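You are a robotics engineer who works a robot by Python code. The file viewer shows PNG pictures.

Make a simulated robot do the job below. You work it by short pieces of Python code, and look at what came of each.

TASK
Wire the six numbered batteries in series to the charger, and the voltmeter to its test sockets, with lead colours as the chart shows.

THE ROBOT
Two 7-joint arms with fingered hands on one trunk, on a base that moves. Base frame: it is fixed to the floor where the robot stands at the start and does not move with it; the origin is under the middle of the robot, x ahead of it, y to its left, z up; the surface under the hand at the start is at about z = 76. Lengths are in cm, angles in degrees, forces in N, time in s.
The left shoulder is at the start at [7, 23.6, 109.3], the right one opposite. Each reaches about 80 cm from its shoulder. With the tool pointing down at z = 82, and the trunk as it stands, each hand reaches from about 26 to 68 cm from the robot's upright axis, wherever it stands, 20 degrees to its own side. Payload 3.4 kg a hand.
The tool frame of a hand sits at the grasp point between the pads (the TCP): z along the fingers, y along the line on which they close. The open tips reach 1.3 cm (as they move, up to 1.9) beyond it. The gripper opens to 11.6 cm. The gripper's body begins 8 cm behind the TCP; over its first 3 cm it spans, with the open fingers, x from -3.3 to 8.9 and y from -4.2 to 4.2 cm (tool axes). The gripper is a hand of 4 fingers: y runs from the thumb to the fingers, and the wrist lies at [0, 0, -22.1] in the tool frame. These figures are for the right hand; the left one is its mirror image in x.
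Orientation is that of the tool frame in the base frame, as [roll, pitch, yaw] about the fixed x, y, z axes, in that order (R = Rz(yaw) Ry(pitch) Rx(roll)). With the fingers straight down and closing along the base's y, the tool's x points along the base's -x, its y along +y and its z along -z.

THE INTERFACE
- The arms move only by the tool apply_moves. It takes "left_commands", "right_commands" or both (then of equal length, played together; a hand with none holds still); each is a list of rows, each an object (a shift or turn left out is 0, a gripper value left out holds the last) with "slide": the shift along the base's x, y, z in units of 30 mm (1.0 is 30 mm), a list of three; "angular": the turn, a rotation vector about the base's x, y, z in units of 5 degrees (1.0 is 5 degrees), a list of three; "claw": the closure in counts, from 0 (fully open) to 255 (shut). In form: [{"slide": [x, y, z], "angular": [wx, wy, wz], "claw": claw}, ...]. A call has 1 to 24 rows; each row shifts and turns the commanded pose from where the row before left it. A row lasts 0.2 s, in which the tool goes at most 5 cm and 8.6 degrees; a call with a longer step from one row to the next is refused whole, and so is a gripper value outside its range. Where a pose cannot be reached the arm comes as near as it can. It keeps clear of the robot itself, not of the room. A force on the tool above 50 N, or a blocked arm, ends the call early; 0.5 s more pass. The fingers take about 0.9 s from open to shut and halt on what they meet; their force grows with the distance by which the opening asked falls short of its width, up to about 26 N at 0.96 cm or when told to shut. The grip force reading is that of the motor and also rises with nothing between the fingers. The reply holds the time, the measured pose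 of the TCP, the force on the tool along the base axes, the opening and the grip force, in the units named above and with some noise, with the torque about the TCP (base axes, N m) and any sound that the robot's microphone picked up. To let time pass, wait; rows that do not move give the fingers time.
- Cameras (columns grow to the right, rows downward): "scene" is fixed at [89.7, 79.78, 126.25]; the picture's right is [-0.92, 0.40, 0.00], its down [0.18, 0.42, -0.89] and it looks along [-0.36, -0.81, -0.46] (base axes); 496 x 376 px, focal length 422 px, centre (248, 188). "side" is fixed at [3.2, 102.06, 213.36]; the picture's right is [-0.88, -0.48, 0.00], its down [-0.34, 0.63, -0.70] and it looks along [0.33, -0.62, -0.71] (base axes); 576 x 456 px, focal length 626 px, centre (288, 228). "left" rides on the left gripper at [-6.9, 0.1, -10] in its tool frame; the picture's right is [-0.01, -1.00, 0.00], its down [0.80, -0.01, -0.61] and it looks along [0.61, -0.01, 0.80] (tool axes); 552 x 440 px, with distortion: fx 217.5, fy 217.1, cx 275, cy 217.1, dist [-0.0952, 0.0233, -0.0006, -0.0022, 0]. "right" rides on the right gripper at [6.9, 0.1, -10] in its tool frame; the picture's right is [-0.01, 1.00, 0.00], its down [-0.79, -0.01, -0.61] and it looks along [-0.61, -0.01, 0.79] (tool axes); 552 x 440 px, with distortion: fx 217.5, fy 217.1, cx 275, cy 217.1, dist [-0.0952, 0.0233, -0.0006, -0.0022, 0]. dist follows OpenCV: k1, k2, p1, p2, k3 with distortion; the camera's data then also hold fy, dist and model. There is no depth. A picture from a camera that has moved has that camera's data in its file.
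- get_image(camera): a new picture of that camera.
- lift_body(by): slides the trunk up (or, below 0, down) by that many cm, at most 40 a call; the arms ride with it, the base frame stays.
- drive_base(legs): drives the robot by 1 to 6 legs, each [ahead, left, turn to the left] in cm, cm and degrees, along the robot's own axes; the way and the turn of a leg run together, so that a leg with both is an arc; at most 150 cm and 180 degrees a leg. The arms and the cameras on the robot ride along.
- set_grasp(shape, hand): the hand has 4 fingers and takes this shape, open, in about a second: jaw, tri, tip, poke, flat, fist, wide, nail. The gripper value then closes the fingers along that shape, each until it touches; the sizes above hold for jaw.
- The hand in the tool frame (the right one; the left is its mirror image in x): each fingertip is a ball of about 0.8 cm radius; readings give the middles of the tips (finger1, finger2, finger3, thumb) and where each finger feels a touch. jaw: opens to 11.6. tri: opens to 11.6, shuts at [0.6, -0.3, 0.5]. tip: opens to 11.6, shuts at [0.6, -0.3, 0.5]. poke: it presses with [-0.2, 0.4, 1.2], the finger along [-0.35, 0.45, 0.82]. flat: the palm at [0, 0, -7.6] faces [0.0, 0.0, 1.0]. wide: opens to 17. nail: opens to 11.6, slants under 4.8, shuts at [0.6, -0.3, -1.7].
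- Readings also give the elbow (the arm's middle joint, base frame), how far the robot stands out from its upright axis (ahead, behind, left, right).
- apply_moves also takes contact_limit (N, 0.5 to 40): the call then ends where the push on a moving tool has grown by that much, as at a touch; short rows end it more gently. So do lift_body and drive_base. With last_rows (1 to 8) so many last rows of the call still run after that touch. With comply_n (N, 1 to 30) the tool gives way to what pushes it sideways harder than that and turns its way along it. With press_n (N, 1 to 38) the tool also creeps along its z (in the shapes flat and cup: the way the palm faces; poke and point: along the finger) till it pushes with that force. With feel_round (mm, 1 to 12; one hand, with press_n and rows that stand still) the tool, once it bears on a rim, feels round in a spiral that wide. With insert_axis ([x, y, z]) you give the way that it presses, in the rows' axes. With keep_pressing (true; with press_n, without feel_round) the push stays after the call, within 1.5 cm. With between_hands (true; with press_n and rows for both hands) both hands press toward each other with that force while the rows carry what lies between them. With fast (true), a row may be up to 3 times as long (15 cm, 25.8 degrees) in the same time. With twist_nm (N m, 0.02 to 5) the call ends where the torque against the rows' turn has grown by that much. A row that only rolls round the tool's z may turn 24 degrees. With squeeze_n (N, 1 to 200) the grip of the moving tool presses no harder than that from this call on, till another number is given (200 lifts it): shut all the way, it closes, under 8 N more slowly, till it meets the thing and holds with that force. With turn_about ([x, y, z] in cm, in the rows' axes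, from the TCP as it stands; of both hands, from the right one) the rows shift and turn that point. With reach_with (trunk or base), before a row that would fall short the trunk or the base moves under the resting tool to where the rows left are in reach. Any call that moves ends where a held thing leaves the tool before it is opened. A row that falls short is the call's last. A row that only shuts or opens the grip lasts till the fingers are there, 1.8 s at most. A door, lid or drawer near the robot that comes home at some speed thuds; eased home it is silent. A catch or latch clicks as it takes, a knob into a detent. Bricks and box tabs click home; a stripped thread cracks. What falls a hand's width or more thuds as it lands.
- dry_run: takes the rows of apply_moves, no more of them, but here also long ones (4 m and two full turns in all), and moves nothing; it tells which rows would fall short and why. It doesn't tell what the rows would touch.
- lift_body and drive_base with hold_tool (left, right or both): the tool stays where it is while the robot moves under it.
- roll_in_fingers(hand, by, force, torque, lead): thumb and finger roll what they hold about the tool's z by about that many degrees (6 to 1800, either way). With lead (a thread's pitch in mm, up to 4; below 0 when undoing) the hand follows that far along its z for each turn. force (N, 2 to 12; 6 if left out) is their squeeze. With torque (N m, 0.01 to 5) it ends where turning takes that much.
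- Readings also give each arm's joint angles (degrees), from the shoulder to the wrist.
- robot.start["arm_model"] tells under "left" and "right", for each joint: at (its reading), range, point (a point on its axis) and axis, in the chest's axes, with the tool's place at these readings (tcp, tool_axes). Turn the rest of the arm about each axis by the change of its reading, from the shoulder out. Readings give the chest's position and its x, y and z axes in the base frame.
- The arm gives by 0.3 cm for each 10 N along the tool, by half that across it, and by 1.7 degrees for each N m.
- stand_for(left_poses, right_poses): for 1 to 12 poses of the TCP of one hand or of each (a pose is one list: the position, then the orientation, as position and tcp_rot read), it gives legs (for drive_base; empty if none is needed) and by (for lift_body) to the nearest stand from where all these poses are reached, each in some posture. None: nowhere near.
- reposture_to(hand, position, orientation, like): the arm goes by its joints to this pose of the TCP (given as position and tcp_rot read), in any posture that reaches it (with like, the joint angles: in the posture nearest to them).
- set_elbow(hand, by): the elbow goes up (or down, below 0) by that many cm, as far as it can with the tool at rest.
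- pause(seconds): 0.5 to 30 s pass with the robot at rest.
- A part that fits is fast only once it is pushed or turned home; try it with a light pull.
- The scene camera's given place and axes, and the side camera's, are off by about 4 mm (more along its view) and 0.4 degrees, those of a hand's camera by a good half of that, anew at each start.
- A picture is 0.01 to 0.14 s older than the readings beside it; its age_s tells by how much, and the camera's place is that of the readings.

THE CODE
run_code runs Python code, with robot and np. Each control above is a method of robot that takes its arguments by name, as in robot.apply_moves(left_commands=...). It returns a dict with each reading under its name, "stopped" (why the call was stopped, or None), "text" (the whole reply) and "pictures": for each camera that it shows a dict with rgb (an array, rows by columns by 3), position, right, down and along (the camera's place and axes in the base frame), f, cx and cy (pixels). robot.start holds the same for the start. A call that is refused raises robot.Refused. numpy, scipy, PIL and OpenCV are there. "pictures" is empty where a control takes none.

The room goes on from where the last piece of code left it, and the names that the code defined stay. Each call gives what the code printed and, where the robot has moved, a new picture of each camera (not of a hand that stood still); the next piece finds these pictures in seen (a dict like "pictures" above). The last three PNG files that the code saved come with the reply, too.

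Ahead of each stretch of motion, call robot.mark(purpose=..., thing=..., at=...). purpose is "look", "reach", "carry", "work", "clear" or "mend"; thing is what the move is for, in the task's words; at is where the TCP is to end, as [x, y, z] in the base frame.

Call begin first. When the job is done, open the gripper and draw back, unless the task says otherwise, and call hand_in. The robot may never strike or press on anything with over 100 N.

Request:
begin()

```text
The code runs in /workdir/runs/start0.
time: 0.0
left_position: [50.88, 18.05, 113.9]
left_tcp_rot: [180.0, -0.1, -180.0]
left_ft_force: [0.0, 0.1, 0.5]
left_wrist_torque: [0.03, -0.01, 0.02]
left_width: 11.59
left_gripper_force: 0.0
left_shape: jaw
left_fingertips: [[-1.89, 6.59, 0.5], [1.83, 6.63, 0.47], [1.92, -6.62, 0.55], [-1.94, -6.58, 0.41]]
left_joint angles: [120.5, 28.9, -88.2, 66.6, -70.7, 115.2, -47.5]
left_elbow: [28.92, 34.49, 122.34]
right_position: [44.51, -16.09, 105.26]
right_tcp_rot: [-179.9, 0.0, -179.9]
right_ft_force: [0.6, -0.5, 0.0]
right_wrist_torque: [-0.02, 0.0, -0.03]
right_width: 11.6
right_gripper_force: 0.0
right_shape: jaw
right_fingertips: [[1.86, 6.58, 0.49], [-1.98, 6.56, 0.42], [-1.91, -6.63, 0.47], [1.85, -6.55, 0.51]]
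right_joint angles: [99.3, 39.7, -69.0, 98.3, -78.1, 115.2, 152.7]
right_elbow: [29.09, -38.93, 114.05]
trunk travel left (down, up): [-60.0, 34.0]
robot x, y, heading: [0.13, 0.04, -0.3]
stands out: [60.5, 26.3, 40.8, 46.3]
chest position: [0.22, -0.01, 109.31]
chest axes: [[1.0, 0.0, -0.0031], [0.0, 1.0, 0.0001], [0.0031, -0.0001, 1.0]]
at 0 s; pictures: scene, right, left, side
```

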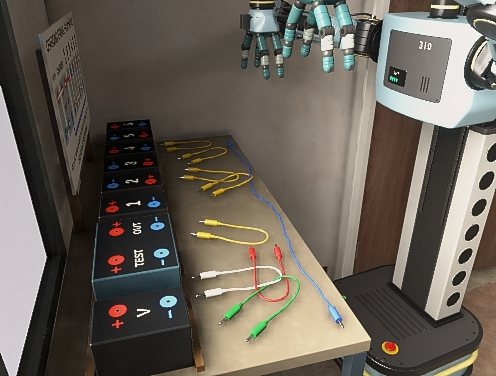

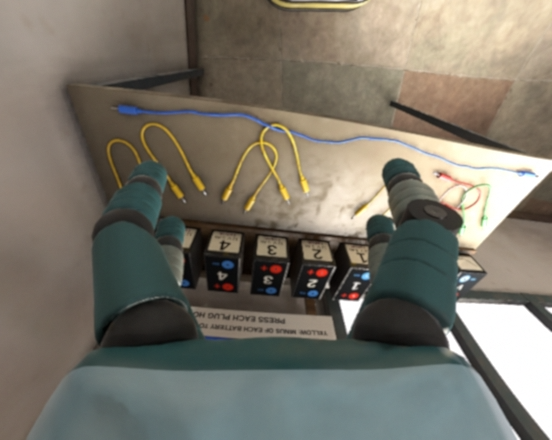

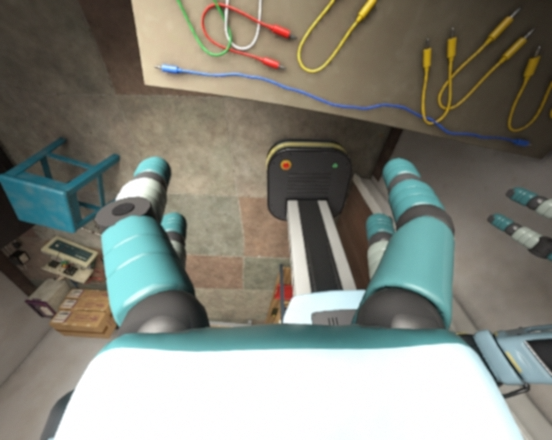

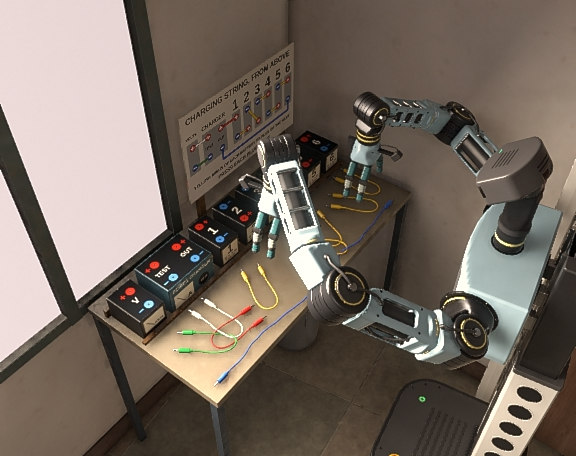

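```python
from PIL import Image
import cv2, json, os
print(robot.start.keys())
P=robot.start['pictures']
for k,v in P.items():
    print(k,{kk:(vv if kk!='rgb' else vv.shape) for kk,vv in v.items()})
print(robot.start['arm_model'])
def crop(pic,x0,y0,x1,y1,s,name):
    im=pic['rgb'] if isinstance(pic,dict) else pic
    c=cv2.resize(im[y0:y1,x0:x1],None,fx=s,fy=s,interpolation=cv2.INTER_CUBIC)
    Image.fromarray(c).save(name)
crop(P['side'],170,30,320,210,7,'a.png')
crop(P['side'],80,120,420,420,4,'b.png')
crop(P['scene'],0,0,400,376,3,'c.png')
print([m for m in dir(robot) if not m.startswith('_')])
```

```text
dict_keys(['stopped', 'text', 'time', 'left_position', 'left_tcp_rot', 'left_ft_force', 'left_wrist_torque', 'left_width', 'left_gripper_force', 'left_shape', 'left_fingertips', 'left_joint angles', 'left_elbow', 'right_position', 'right_tcp_rot', 'right_ft_force', 'right_wrist_torque', 'right_width', 'right_gripper_force', 'right_shape', 'right_fingertips', 'right_joint angles', 'right_elbow', 'trunk travel left (down, up)', 'robot x, y, heading', 'stands out', 'chest position', 'chest axes', 'pictures', 'arm_model'])
scene {'position': array([ 89.7 ,  79.78, 126.25]), 'right': array([-0.9163,  0.4005,  0.    ]), 'down': array([ 0.1831,  0.419 , -0.8893]), 'along': array([-0.3561, -0.8149, -0.4572]), 'f': 422.1, 'cx': 248.0, 'cy': 188.0, 'age_s': 0.077, 'rgb': (376, 496, 3)}
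right {'position': array([ 37.65, -15.96, 115.15]), 'right': array([0.0081, 1.    , 0.0011]), 'down': array([ 0.7959, -0.0071,  0.6054]), 'along': array([ 0.6053, -0.004 , -0.7959]), 'f': 217.5, 'cx': 275.0, 'cy': 217.1, 'fy': 217.1, 'dist': array([-0.0952,  0.0233, -0.0006, -0.0022,  0.    ]), 'model': 'radial', 'age_s': 0.049, 'rgb': (440, 552, 3)}
left {'position': array([ 58.1 ,  18.15, 123.85]), 'right': array([ 0.0105, -1.    ,  0.    ]), 'down': array([-0.795 , -0.0083,  0.6065]), 'along': array([-0.6064, -0.0064, -0.7952]), 'f': 217.5, 'cx': 275.0, 'cy': 217.1, 'fy': 217.1, 'dist': array([-0.0952,  0.0233, -0.0006, -0.0022,  0.    ]), 'model': 'radial', 'age_s': 0.049, 'rgb': (440, 552, 3)}
side {'position': array([  3.2 , 102.06, 213.36]), 'right': array([-0.8792, -0.4764,  0.    ]), 'down': array([-0.3399,  0.6273, -0.7007]), 'along': array([ 0.3338, -0.616 , -0.7135]), 'f': 626.4, 'cx': 288.0, 'cy': 228.0, 'age_s': 0.122, 'rgb': (456, 576, 3)}
{'left': {'at': [120.54, 28.88, -88.16, 66.58, -70.71, 115.21, -47.49], 'range': [[-66.0, 170.0], [-23.0, 147.0], [-147.0, 147.0], [2.0, 144.0], [-164.0, 164.0], [-115.0, 115.0], [-172.0, 172.0]], 'point': [[6.66, 16.93, 0.03], [6.66, 23.62, 0.03], [12.84, 27.58, 3.7], [28.39, 34.32, 13.05], [36.38, 30.65, 18.08], [50.1, 18.04, 26.94], [50.13, 18.04, 21.44]], 'axis': [[0.0, -1.0, 0.0001], [-0.5108, 0.0001, 0.8597], [-0.7528, -0.483, -0.4472], [0.5239, -0.0283, -0.8513], [-0.6649, 0.6112, -0.4294], [0.6756, 0.7372, 0.0032], [-0.005, 0.0002, 1.0]], 'slides': [False, False, False, False, False, False, False], 'tcp': [50.21, 18.03, 4.8], 'tool_axes': [[-1.0, -0.0002, -0.005], [-0.0002, 1.0, -0.0002], [0.005, -0.0002, -1.0]]}, 'right': {'at': [99.32, 39.65, -69.03, 98.32, -78.1, 115.22, 152.66], 'range': [[-66.0, 170.0], [-23.0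, 147.0], [-147.0, 147.0], [2.0, 144.0], [-164.0, 164.0], [-115.0, 115.0], [-172.0, 172.0]], 'point': [[6.66, -16.91, 0.03], [6.66, -23.6, 0.03], [12.89, -28.83, 1.07], [28.95, -38.99, 4.8], [35.33, -32.7, 9.51], [43.86, -16.11, 18.34], [43.89, -16.11, 12.84]], 'axis': [[0.0, -1.0, 0.0001], [0.165, -0.0001, -0.9863], [0.7594, -0.6381, 0.1271], [-0.3793, -0.2755, 0.8833], [0.4132, 0.8037, 0.4281], [-0.8883, 0.4592, -0.0048], [0.0053, -0.0001, -1.0]], 'slides': [False, False, False, False, False, False, False], 'tcp': [43.98, -16.11, -3.8], 'tool_axes': [[-1.0, 0.0, -0.0053], [0.0, 1.0, -0.0001], [0.0053, -0.0001, -1.0]]}}
['Refused', 'start']
at 0 s; pictures: a.png, b.png, c.png
```

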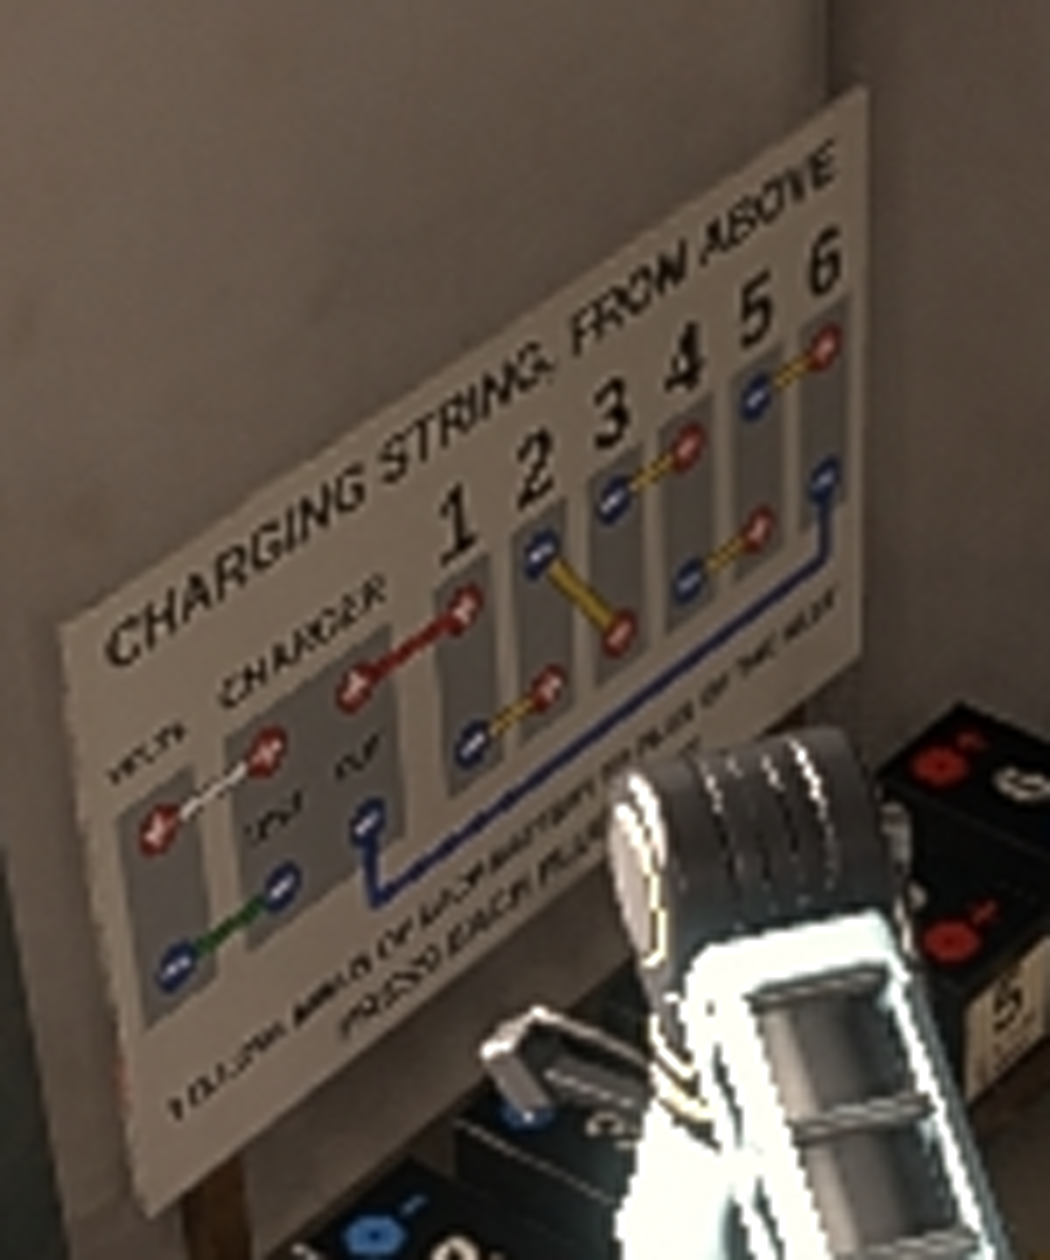

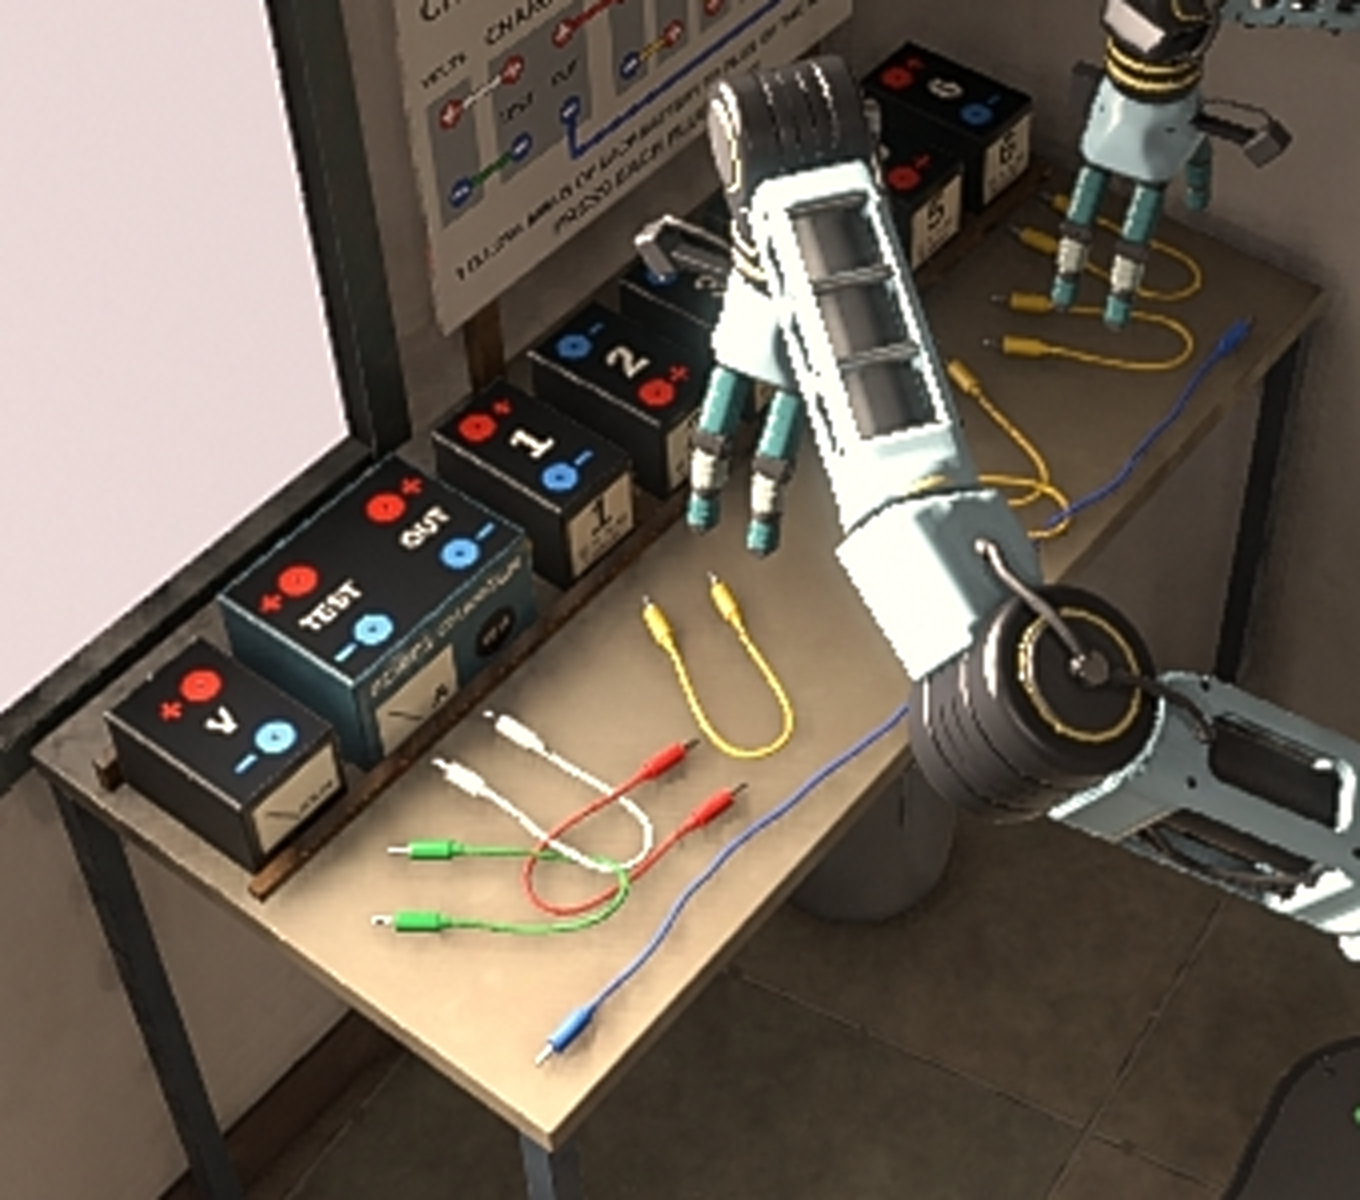

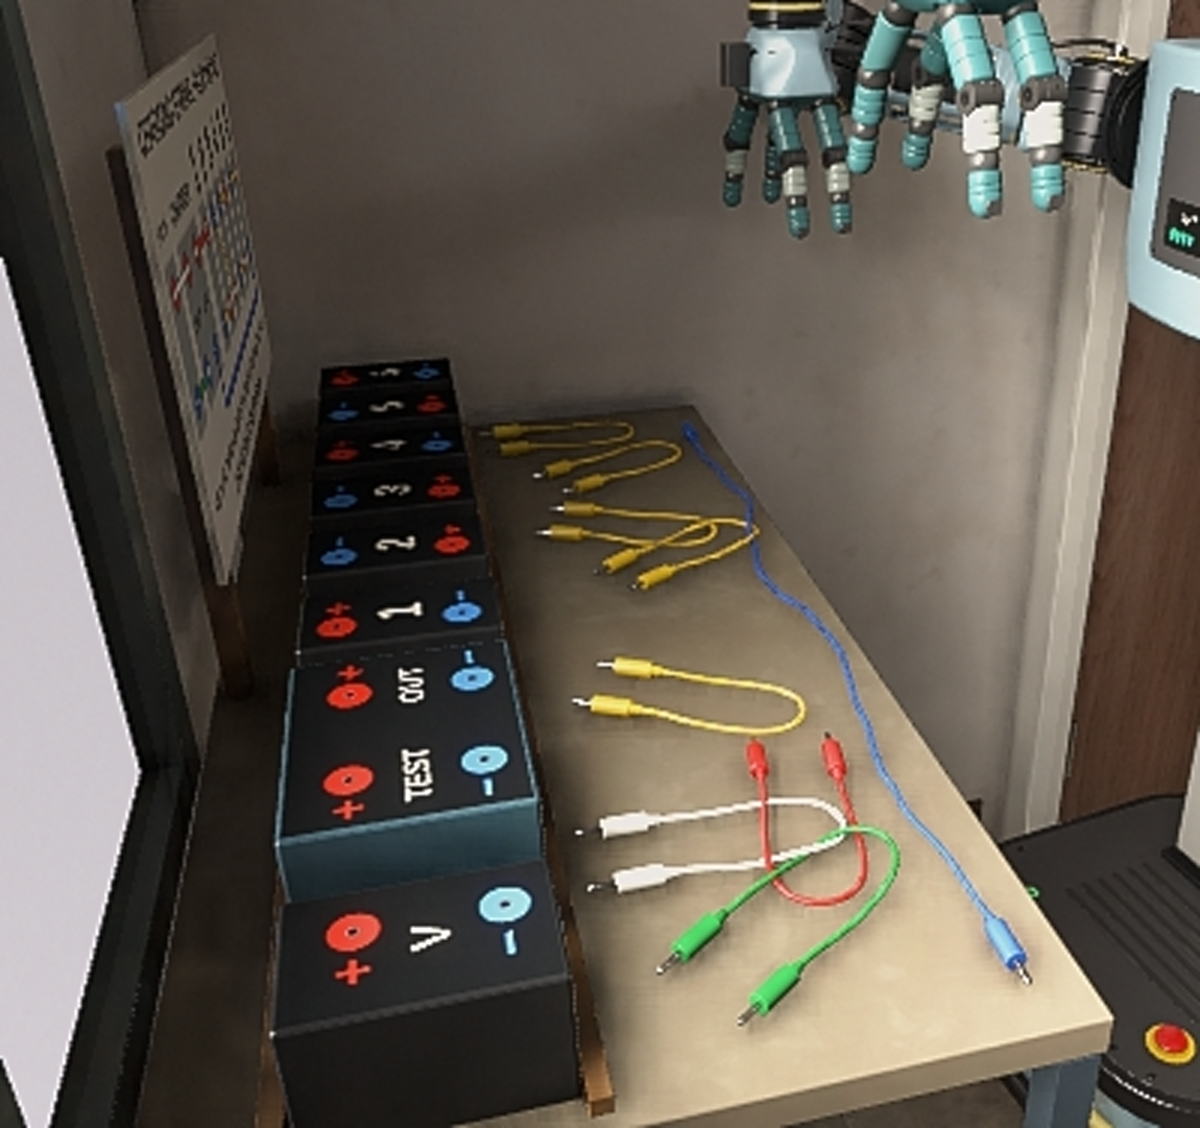

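```python
import time
from scipy.spatial.transform import Rotation as Rot
from scipy.optimize import least_squares
np.set_printoptions(precision=2,suppress=True,linewidth=160)
def camR(p):
    M=np.array([p['right'],p['down'],p['along']],float)
    u,s,vt=np.linalg.svd(M); return u@vt
def camK(p):
    return np.array([[p['f'],0,p['cx']],[0,p.get('fy',p['f']),p['cy']],[0,0,1.]]), np.array(p.get('dist',np.zeros(5)),float)
def proj(p,X):
    X=np.atleast_2d(np.array(X,float)); R=camR(p); K,D=camK(p)
    c=(X-p['position'])@R.T
    x=c[:,0]/c[:,2]; y=c[:,1]/c[:,2]; r2=x*x+y*y
    k=1+D[0]*r2+D[1]*r2*r2
    xd=x*k+2*D[2]*x*y+D[3]*(r2+2*x*x); yd=y*k+D[2]*(r2+2*y*y)+2*D[3]*x*y
    return np.c_[K[0,0]*xd+K[0,2],K[1,1]*yd+K[1,2]]
def ray(p,uv):
    K,D=camK(p)
    n=cv2.undistortPointsIter(np.array(uv,float).reshape(-1,1,2),K,D,None,None,(3,50,1e-9)).reshape(-1,2)
    d=np.c_[n,np.ones(len(n))]@camR(p)
    return d/np.linalg.norm(d,axis=1,keepdims=True)
def onz(p,uv,z):
    d=ray(p,uv); t=(z-p['position'][2])/d[:,2]
    return p['position']+d*t[:,None]
def tri(obs):
    A=np.zeros((3,3));b=np.zeros(3)
    for p,uv in obs:
        d=ray(p,uv)[0]; M=np.eye(3)-np.outer(d,d); A+=M; b+=M@p['position']
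    X=np.linalg.solve(A,b)
    return X,[np.round(proj(p,X)[0]-uv,1) for p,uv in obs]
def avg(cam,n=8):
    ps=[robot.get_image(camera=cam)['pictures'][cam] for i in range(n)]
    p=dict(ps[0]); p['rgb']=np.mean([q['rgb'].astype(float) for q in ps],0).round().astype(np.uint8)
    for k in ['position','right','down','along']: p[k]=np.mean([q[k] for q in ps],0)
    return p
t=time.time()
A0={c:avg(c,6) for c in ['scene','side','left','right']}
print(time.time()-t)
crop(A0['right'],60,70,552,350,3,'a.png')
crop(A0['left'],120,0,552,200,3.5,'b.png')
crop(A0['scene'],180,90,360,360,5,'c.png')
for c in A0: print(c,A0[c]['position'],P[c]['position'])
```

```text
9.884854078292847
scene [ 89.7   79.78 126.25] [ 89.7   79.78 126.25]
side [  3.2  102.06 213.36] [  3.2  102.06 213.36]
left [ 58.1   18.15 123.85] [ 58.1   18.15 123.85]
right [ 37.65 -15.96 115.15] [ 37.65 -15.96 115.15]
at 0 s; pictures: a.png, b.png, c.png
```

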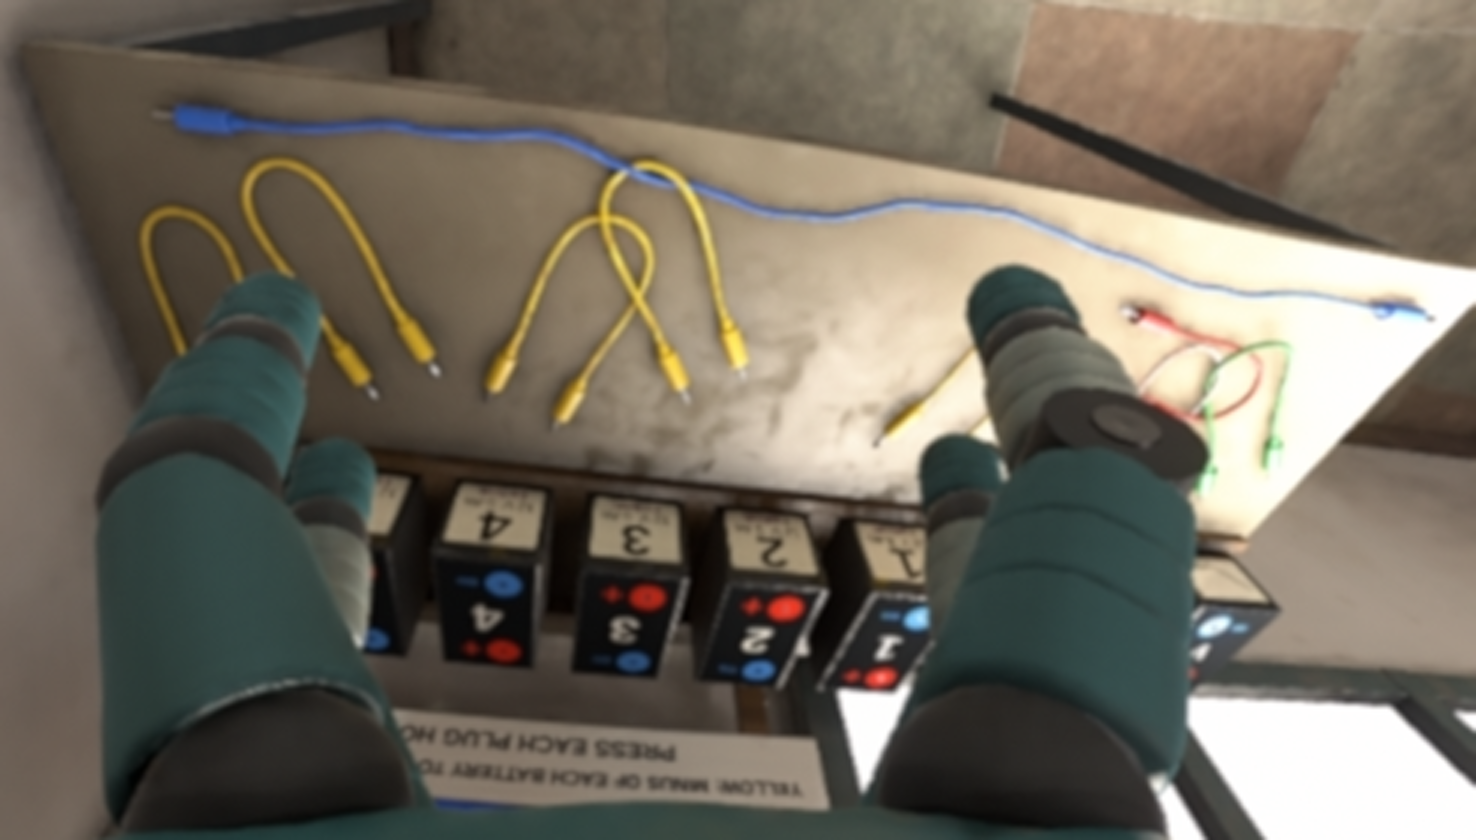

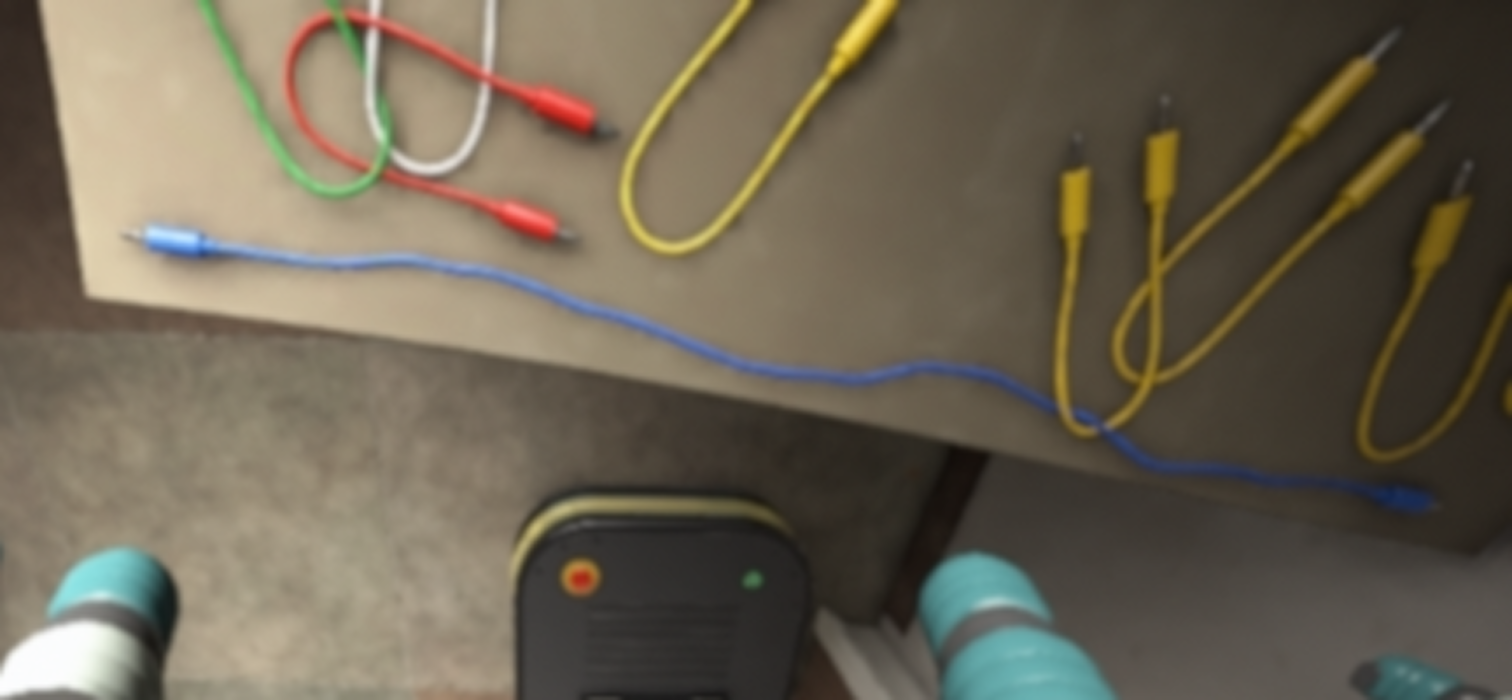

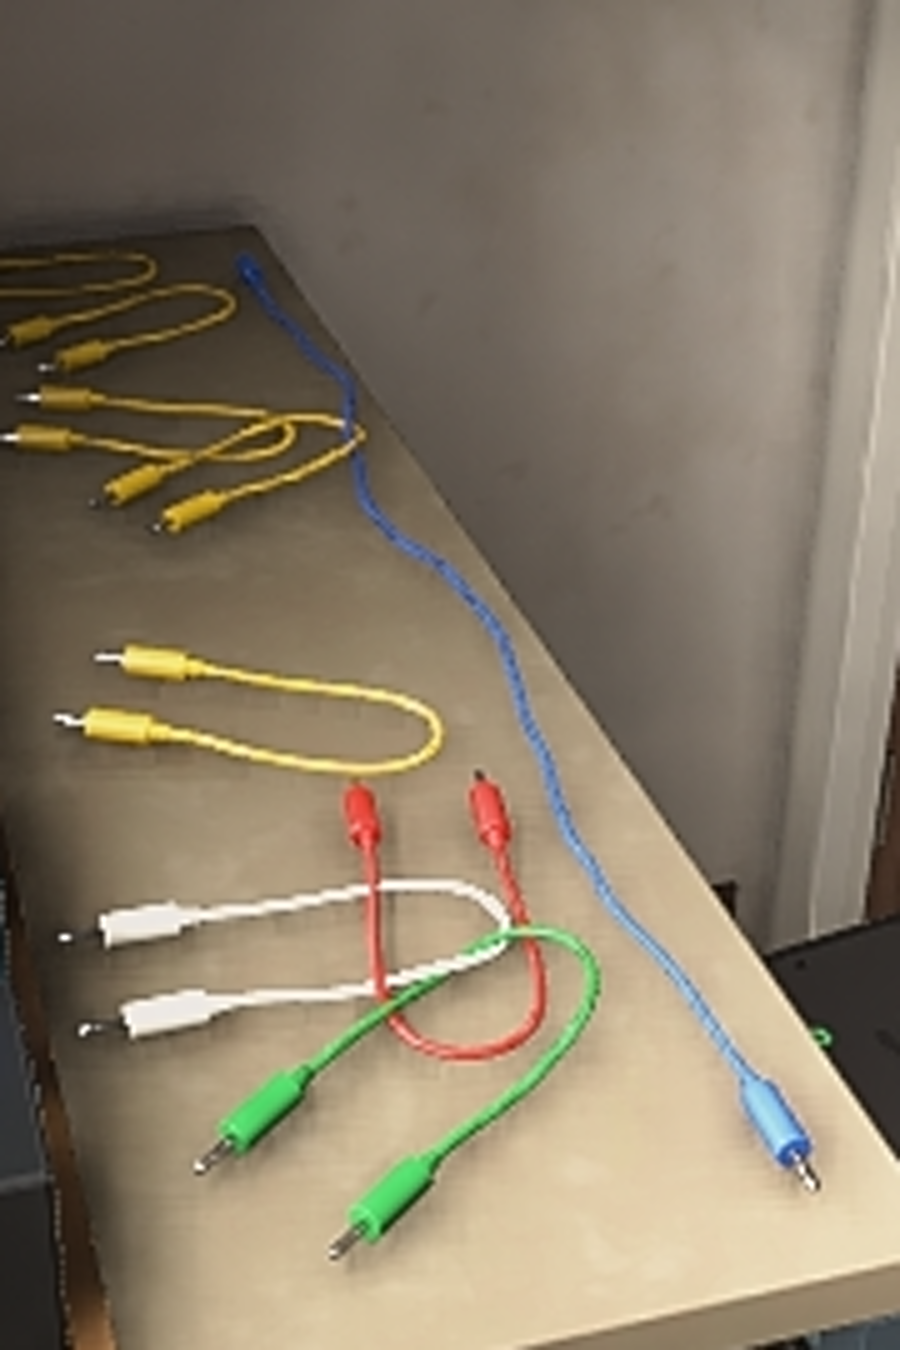

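```python
def score(im,col):
    f=im.astype(float); r,g,b=f[...,0],f[...,1],f[...,2]
    if col=='r': return r-np.maximum(g,b)
    if col=='b': return b-r
    if col=='g': return g-np.maximum(r,b)
    if col=='y': return np.minimum(r,g)-b-(np.abs(r-g))*0.3
    if col=='w': return np.minimum(np.minimum(r,g),b)
def disc(p,uv,col,rad=9,up=8):
    # centroid of the filled coloured disc near uv (pixel-index coordinates)
    u,v=int(round(uv[0])),int(round(uv[1])); x0,y0=max(u-rad-3,0),max(v-rad-3,0)
    s=score(p['rgb'][y0:v+rad+4,x0:u+rad+4],col).astype(np.float32)
    S=cv2.resize(s,None,fx=up,fy=up,interpolation=cv2.INTER_CUBIC)
    cu,cv_=int((uv[0]-x0+.5)*up),int((uv[1]-y0+.5)*up)
    w=int(max(2,rad*0.35)*up)
    pk=np.percentile(S[max(cv_-w,0):cv_+w,max(cu-w,0):cu+w],85); bg=np.percentile(S,20)
    m=(S>(pk+bg)/2).astype(np.uint8)
    cs,_=cv2.findContours(m,cv2.RETR_EXTERNAL,cv2.CHAIN_APPROX_NONE)
    c=max(cs,key=lambda c:cv2.pointPolygonTest(c,(cu,cv_),True))
    mm=np.zeros_like(m); cv2.drawContours(mm,[c],-1,1,-1)
    e=cv2.fitEllipse(c)
    k=int(min(e[1])*0.5)|1
    mm2=cv2.morphologyEx(mm,cv2.MORPH_OPEN,cv2.getStructuringElement(cv2.MORPH_ELLIPSE,(k,k)))
    ys,xs=np.nonzero(mm2)
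    return np.array([(xs.mean()+.5)/up-.5+x0,(ys.mean()+.5)/up-.5+y0]),np.array(e[1])/up
# rough pixel places
sc={'V+':(352,932),'V-':(505,905),'T+':(348,780),'T-':(484,760),'O+':(349,694),'O-':(472,678),'1+':(336,626),'1-':(462,611),'2-':(338,556),'2+':(451,543),'3-':(340,499),'3+':(444,492),'4+':(342,453),'4-':(436,445),'5-':(342,413),'5+':(431,406),'6+':(343,379),'6-':(427,372)}
sd={'V+':(201,686),'V-':(275,737),'T+':(298,580),'T-':(373,629),'O+':(385,507),'O-':(460,553),'1+':(477,426),'1-':(560,476),'2-':(574,346),'2+':(656,391),'5+':(903,177),'6+':(896,76),'6-':(976,113)}
rt={'4-':(503,583),'4+':(505,651),'3+':(648,597),'3-':(633,661),'2+':(787,608),'2-':(757,670),'1+':(880,677),'V-':(1213,626)}
OBS={}
def add(name,cam,uv): OBS.setdefault(name,[]).append((cam,np.array(uv,float)))
for d,cam,x0,y0,s in [(sc,'scene',0,0,3),(sd,'side',80,120,4),(rt,'right',60,70,3)]:
    for n,(u,v) in d.items():
        uv=((u+.5)/s-.5+x0,(v+.5)/s-.5+y0)
        try:
            c,ax=disc(A0[cam],uv,'r' if n[1]=='+' else 'b',rad=12 if cam=='scene' and n[0] in 'VTO' else 8)
        except Exception as e: print(n,cam,e); continue
        print(cam,n,c,np.round(c-uv,1),ax)
        add(n,cam,c if np.linalg.norm(c-uv)<1.0 else uv)
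for n,o in OBS.items():
    if len(o)>1: print(n,*tri([(A0[c],uv) for c,uv in o]))
```

```text
scene V+ [117.16 310.29] [ 0.2 -0. ] [11.89 18.7 ]
scene V- [167.79 301.19] [-0.2 -0.1] [12.21 18.65]
scene T+ [115.59 259.73] [-0.1  0.1] [ 9.52 16.6 ]
scene T- [160.77 252.85] [-0.2 -0.1] [14.47 14.72]
scene O+ [116.07 231.3 ] [0.1 0.3] [ 8.1  14.43]
scene O- [156.79 225.7 ] [-0.2  0. ] [12.   12.84]
scene 1+ [111.88 208.46] [0.2 0.1] [ 9.82 12.15]
scene 1- [153.6  203.59] [-0.1  0.3] [ 9.01 11.5 ]
scene 2- [112.55 185.18] [0.2 0.2] [ 7.35 10.78]
scene 2+ [150.27 180.68] [0.3 0. ] [ 8.45 10.09]
scene 3- [113.03 166.54] [0.  0.5] [5.93 9.93]
scene 3+ [147.55 162.54] [-0.1 -1.1] [6.95 9.35]
scene 4+ [113.55 150.75] [-0.1  0.1] [5.24 8.77]
scene 4- [145.28 147.84] [ 0.3 -0.2] [5.39 8.63]
scene 5- [114.   137.49] [0.3 0.2] [4.93 8.53]
scene 5+ [143.45 134.61] [ 0.1 -0.4] [5.35 7.83]
scene 6+ [114.29 126.08] [0.3 0.1] [4.32 7.79]
scene 6- [141.7  123.77] [-0.3  0.1] [5.03 8.32]
side V+ [129.68 290.94] [-0.2 -0.2] [ 7.69 10.03]
side V- [148.42 303.61] [ 0.  -0.3] [ 8.35 11.27]
side T+ [153.94 264.72] [-0.2  0.1] [7.26 9.89]
side T- [172.75 276.92] [-0.1  0. ] [ 7.42 14.96]
side O+ [175.96 246.4 ] [0.1 0. ] [6.83 9.37]
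side O- [194.56 257.78] [-0.1 -0.1] [7.47 9.42]
side 1+ [198.91 226.38] [0.  0.3] [6.6  8.64]
side 1- [219.62 238.72] [-0.   0.1] [ 7.09 12.2 ]
side 2- [223.06 206.11] [-0.1 -0. ] [6.6  8.86]
side 2+ [243.82 217.68] [0.2 0.3] [6.56 8.74]
side 5+ [305.49 163.85] [ 0.1 -0. ] [ 5.85 10.37]
side 6+ [303.93 138.8 ] [0.3 0.2] [5.39 9.17]
side 6- [323.74 147.94] [0.1 0.1] [ 6.47 10.01]
right 4- [227.31 264.23] [-0.   0.2] [ 8.74 12.67]
right 4+ [227.36 286.48] [-0.6 -0.2] [ 7.02 10.86]
right 3+ [275.43 268.72] [-0.2  0.1] [ 8.21 11.76]
right 3- [270.63 290.05] [-0.  0.] [ 7.49 11.69]
right 2+ [321.4  272.36] [-0.6  0. ] [ 7.78 11.69]
right 2- [312.41 292.95] [ 0.4 -0.1] [ 7.14 11.31]
right 1+ [353.04 295.48] [0.  0.1] [ 6.33 10.55]
right V- [455.25 279.94] [-8.7  1.6] [22.34 24.2 ]
V+ [88.78 31.19 84.25] [array([-2. , -2.1]), array([0.2, 1.6])]
V- [81.81 32.1  84.  ] [array([-1.9, -1.4]), array([0.9, 2. ]), array([0., 1.])]
T+ [87.42 21.98 86.2 ] [array([-1.8, -1.7]), array([0.3, 1.4])]
T- [80.49 23.08 86.22] [array([-1.6, -1.6]), array([0.2, 1.4])]
O+ [86.17 13.64 86.18] [array([-1.6, -1.5]), array([0.4, 1.3])]
O- [79.26 14.72 86.21] [array([-1.5, -1.5]), array([0.3, 1.4])]
1+ [85.63  3.23 85.01] [array([-1.3, -0.8]), array([0.7, 1.3]), array([-0. ,  0.6])]
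1- [77.74  4.69 85.21] [array([-1.4, -1.3]), array([0.4, 1.3])]
2- [84.1  -7.21 84.99] [array([-1.2, -0.8]), array([0.7, 1.3]), array([-0.1,  0.6])]
2+ [76.14 -6.01 85.02] [array([-1.2, -0.6]), array([0.8, 1.2]), array([0.1, 0.7])]
3- [ 82.45 -17.29  84.85] [array([-0.3, -0.3]), array([ 0.1, -0.3])]
3+ [ 74.54 -16.06  84.76] [array([-0.5, -0.5]), array([ 0.3, -0.8])]
4+ [ 80.94 -27.4   84.89] [array([-0.2, -0.3]), array([ 0.2, -0.4])]
4- [ 73.   -26.23  84.86] [array([-0.3, -0.3]), array([ 0.2, -0.5])]
5+ [ 71.64 -36.16  85.17] [array([-0.8, -0.7]), array([0.3, 0.9])]
6+ [ 78.13 -47.65  85.  ] [array([-0.8, -0.7]), array([0.4, 0.9])]
6- [ 70.17 -46.36  85.04] [array([-0.8, -0.7]), array([0.4, 0.9])]
at 0 s; pictures: none, as the robot has not moved
```

```python
def px(uv,x0,y0,s): return np.array([(uv[0]+.5)/s-.5+x0,(uv[1]+.5)/s-.5+y0])
# plug body centres, read by eye
pl_scene={'Ga':(263,1110),'Gb':(390,1198),'Wa':(163,1012),'Wb':(142,921),'Ra':(360,812),'Rb':(489,807),'Y1a':(117,725),'Y1b':(156,661),'Y2a':(191,510),'Y2b':(133,484),'Y3a':(44,437),'Y3b':(66,397),'Y4a':(80,357),'Y4b':(28,332),'Ba':(777,1122),'Bb':(247,268)}
pl_side={'Ga':(431,850),'Gb':(418,921),'Wa':(465,779),'Wb':(519,733),'Ra':(664,762),'Rb':(712,809),'Y1a':(658,623),'Y1b':(724,601),'Y3b':(962,375),'Y4a':(1021,346),'Y4b':(1029,303),'Y5a':(1040,242),'Ba':(570,1029),'Bb':(1234,335)}
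pl_right={'Bb':(201,120),'Y4b':(351,364),'Y4a':(417,341),'Y3b':(499,372),'Y3a':(568,403),'Y2b':(673,371),'Y2a':(735,349),'Y1b':(903,419),'Ba':(1402,311)}
pl_left={'Ba':(172,241),'Ra':(566,111),'Rb':(529,222),'Y2a':(1075,200),'Y2b':(1162,165),'Y3a':(1335,97),'Y3b':(1384,169),'Y4a':(1443,231),'Bb':(1410,499)}
for d,cam,x0,y0,s in [(pl_scene,'scene',180,90,5),(pl_side,'side',80,120,4),(pl_right,'right',60,70,3),(pl_left,'left',120,0,3.5)]:
    for n,uv in d.items(): add(n,cam,px(uv,x0,y0,s))
add('Y5a','scene',px((514,449),0,0,3)); add('Y5b','scene',px((508,431),0,0,3))
add('cornerL','scene',px((1112,1017),0,0,3)); add('cornerL','side',px((552,1131),80,120,4)); add('cornerL','left',px((86,295),120,0,3.5))
OBS['V-']=[o for o in OBS['V-'] if o[0]!='right']
def adj(p,d):
    q=dict(p); R=Rot.from_rotvec(np.radians(d[3:6])).as_matrix(); M=camR(p)@R.T
    q['position']=p['position']+d[:3]; q['right'],q['down'],q['along']=M; return q
cams=['scene','side','left','right']
names=[n for n,o in OBS.items() if len(o)>1]
X0=np.array([tri([(A0[c],uv) for c,uv in OBS[n]])[0] for n in names])
sig={'scene':(.4,.4),'side':(.4,.4),'left':(.25,.25),'right':(.25,.25)}
def res(v):
    C={c:adj(A0[c],v[6*i:6*i+6]) for i,c in enumerate(cams)}
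    X=v[26:].reshape(-1,3); r=[]
    for i,c in enumerate(cams): r+=list(v[6*i:6*i+3]/sig[c][0])+list(v[6*i+3:6*i+6]/sig[c][1])
    for n,x in zip(names,X):
        for c,uv in OBS[n]: r+=list((proj(C[c],x)[0]-uv)/(0.25 if n[-1] in '+-' else 0.5))
        if n[-1] in 'ab': r.append((x[2]-v[24])/0.05)
        if n[0] in '123456': r.append((x[2]-v[25])/0.03)
    return np.array(r)
s=least_squares(res,np.r_[np.zeros(24),76.7,85,X0.ravel()],loss='soft_l1')
print(s.x[:24].reshape(4,6),s.x[24:26],np.sqrt(np.mean(s.fun**2)))
CAL={c:s.x[6*i:6*i+6] for i,c in enumerate(cams)}
C0={c:adj(A0[c],CAL[c]) for c in cams}
PT={n:x for n,x in zip(names,s.x[26:].reshape(-1,3))}
for n in names: print(n,PT[n],[(c,np.round(proj(C0[c],PT[n])[0]-uv,1).tolist()) for c,uv in OBS[n]])
def rect(p,z,xr=(35,100),yr=(50,-62),s=12,grid=True):
    # top view: image up = +x, image left = +y
    xs=np.arange(xr[1],xr[0],-1/s); ys=np.arange(yr[0],yr[1],-1/s)
    YY,XX=np.meshgrid(ys,xs); Pn=np.c_[XX.ravel(),YY.ravel(),np.full(XX.size,z)]
    uv=proj(p,Pn).reshape(XX.shape+(2,)).astype(np.float32)
    c=(Pn-p['position'])@camR(p).T; bad=((c[:,2]<=0)|(np.hypot(c[:,0],c[:,1])>2.2*c[:,2])).reshape(XX.shape); uv[bad]=-10
    im=cv2.remap(p['rgb'],uv[...,0],uv[...,1],cv2.INTER_CUBIC)
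    if grid:
        g=im.copy(); st=grid if grid is not True else 5
        for x in np.arange(np.ceil(xr[0]/st)*st,xr[1],st):
            r=int(round((xr[1]-x)*s)); cv2.line(g,(0,r),(im.shape[1],r),(255,255,255),1); cv2.putText(im,'%g'%x,(2,r-2),0,.45,(0,255,255),1); cv2.putText(g,'%g'%x,(2,r-2),0,.45,(0,255,255),1)
        for y in np.arange(np.ceil(yr[1]/st)*st,yr[0],st):
            r=int(round((yr[0]-y)*s)); cv2.line(g,(r,0),(r,im.shape[0]),(255,255,255),1); cv2.putText(im,'%g'%y,(r+2,12),0,.45,(0,255,255),1); cv2.putText(g,'%g'%y,(r+2,12),0,.45,(0,255,255),1)
        im=cv2.addWeighted(im,.8,g,.2,0)
    return im
def save(im,n): Image.fromarray(im).save(n)
save(rect(C0['side'],76.7),'a.png'); save(rect(C0['scene'],76.7),'b.png'); save(rect(C0['right'],76.7),'c.png')
```

```text
[[ 0.14 -0.32 -0.15 -0.14 -0.03  0.07]
 [-0.16  0.13  0.07 -0.08  0.24  0.21]
 [-0.23 -0.01  0.03 -0.16  0.24 -0.03]
 [ 0.25  0.06 -0.    0.08 -0.08 -0.09]] [76.74 85.05] 0.43642384221487174
V+ [88.79 31.01 83.95] [('scene', [0.0, 0.0]), ('side', [-0.0, -0.0])]
V- [81.85 32.04 83.96] [('scene', [-0.1, -0.1]), ('side', [0.0, 0.2])]
T+ [87.45 21.86 86.  ] [('scene', [0.0, 0.0]), ('side', [-0.0, -0.0])]
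T- [80.53 22.85 85.96] [('scene', [0.0, 0.0]), ('side', [-0.0, -0.1])]
O+ [86.2  13.53 86.01] [('scene', [0.0, 0.0]), ('side', [-0.0, -0.0])]
O- [79.3  14.52 85.99] [('scene', [-0.0, -0.0]), ('side', [0.0, 0.0])]
1+ [85.7   3.24 85.05] [('scene', [-0.0, 0.0]), ('side', [0.0, -0.1]), ('right', [0.0, -0.1])]
1- [77.8   4.52 85.05] [('scene', [-0.0, -0.1]), ('side', [-0.0, 0.0])]
2- [84.18 -7.18 85.05] [('scene', [-0.0, -0.0]), ('side', [-0.0, 0.1]), ('right', [-0.0, 0.0])]
2+ [76.24 -6.01 85.06] [('scene', [0.0, 0.1]), ('side', [-0.0, -0.0]), ('right', [-0.0, -0.0])]
3- [ 82.71 -17.28  85.05] [('scene', [0.0, -0.0]), ('right', [0.0, 0.0])]
3+ [ 74.78 -16.06  85.04] [('scene', [-0.1, -0.6]), ('right', [0.1, -0.1])]
4+ [ 81.22 -27.39  85.05] [('scene', [0.0, 0.1]), ('right', [-0.0, 0.0])]
4- [ 73.29 -26.2   85.04] [('scene', [0.1, 0.0]), ('right', [-0.0, 0.1])]
5+ [ 71.78 -36.42  85.05] [('scene', [-0.0, 0.2]), ('side', [0.1, -0.0])]
6+ [ 78.28 -47.68  85.05] [('scene', [-0.0, -0.0]), ('side', [-0.0, 0.0])]
6- [ 70.33 -46.51  85.05] [('scene', [0.0, -0.0]), ('side', [-0.0, 0.0])]
Ga [71.48 30.62 76.75] [('scene', [-0.1, 0.3]), ('side', [0.4, -0.0])]
Gb [69.2  35.64 76.73] [('scene', [0.1, -0.3]), ('side', [-0.3, 0.1])]
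Wa [72.88 24.8  76.75] [('scene', [-0.0, 0.1]), ('side', [0.1, -0.1])]
Wb [71.93 19.79 76.74] [('scene', [0.1, 0.1]), ('side', [-0.0, -0.2])]
Ra [61.85 16.91 76.75] [('scene', [0.2, 0.4]), ('side', [0.7, -0.6]), ('left', [-0.1, -0.2])]
Rb [57.07 18.73 76.75] [('scene', [0.2, 0.6]), ('side', [0.5, -0.6]), ('left', [-0.0, -0.2])]
Y1a [68.69  6.92 76.74] [('scene', [0.0, -0.1]), ('side', [-0.1, 0.1])]
Y1b [65.5   2.84 76.74] [('scene', [0.2, 0.2]), ('side', [0.4, 0.1]), ('right', [-0.1, 0.9])]
Y2a [ 59.24 -10.08  76.77] [('scene', [-0.1, 0.3]), ('right', [-0.1, -0.6]), ('left', [-0.1, -0.2])]
Y2b [ 60.94 -14.17  76.75] [('scene', [-0.0, 0.0]), ('right', [0.0, -0.5]), ('left', [0.0, -0.2])]
Y3a [ 63.65 -21.57  76.74] [('scene', [-0.5, -0.0]), ('right', [0.0, 0.1]), ('left', [-0.0, 0.2])]
Y3b [ 61.   -26.1   76.75] [('scene', [-0.3, -0.0]), ('side', [0.1, 0.2]), ('right', [0.0, 0.0]), ('left', [0.0, 0.1])]
Y4a [ 58.48 -31.3   76.74] [('scene', [-0.0, -0.2]), ('side', [-0.2, 0.2]), ('right', [-0.0, -0.1]), ('left', [0.0, 0.0])]
Y4b [ 60.17 -36.3   76.73] [('scene', [0.1, -0.3]), ('side', [-0.1, -0.2]), ('right', [0.1, -0.1])]
Ba [56.32 37.67 76.73] [('scene', [-0.0, -0.4]), ('side', [-0.3, 0.5]), ('right', [0.1, 0.5]), ('left', [0.1, 0.2])]
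Bb [ 44.23 -40.74  76.74] [('scene', [0.2, -0.0]), ('side', [-0.1, -0.0]), ('right', [-0.0, 0.2]), ('left', [0.0, 0.3])]
Y5a [ 62.65 -43.42  76.73] [('side', [-0.4, -0.1]), ('scene', [0.3, -0.4])]
cornerL [53.82 43.62 75.91] [('scene', [-0.2, -0.1]), ('side', [-0.3, 0.3]), ('left', [0.1, 0.2])]
at 0 s; pictures: a.png, b.png, c.png
```

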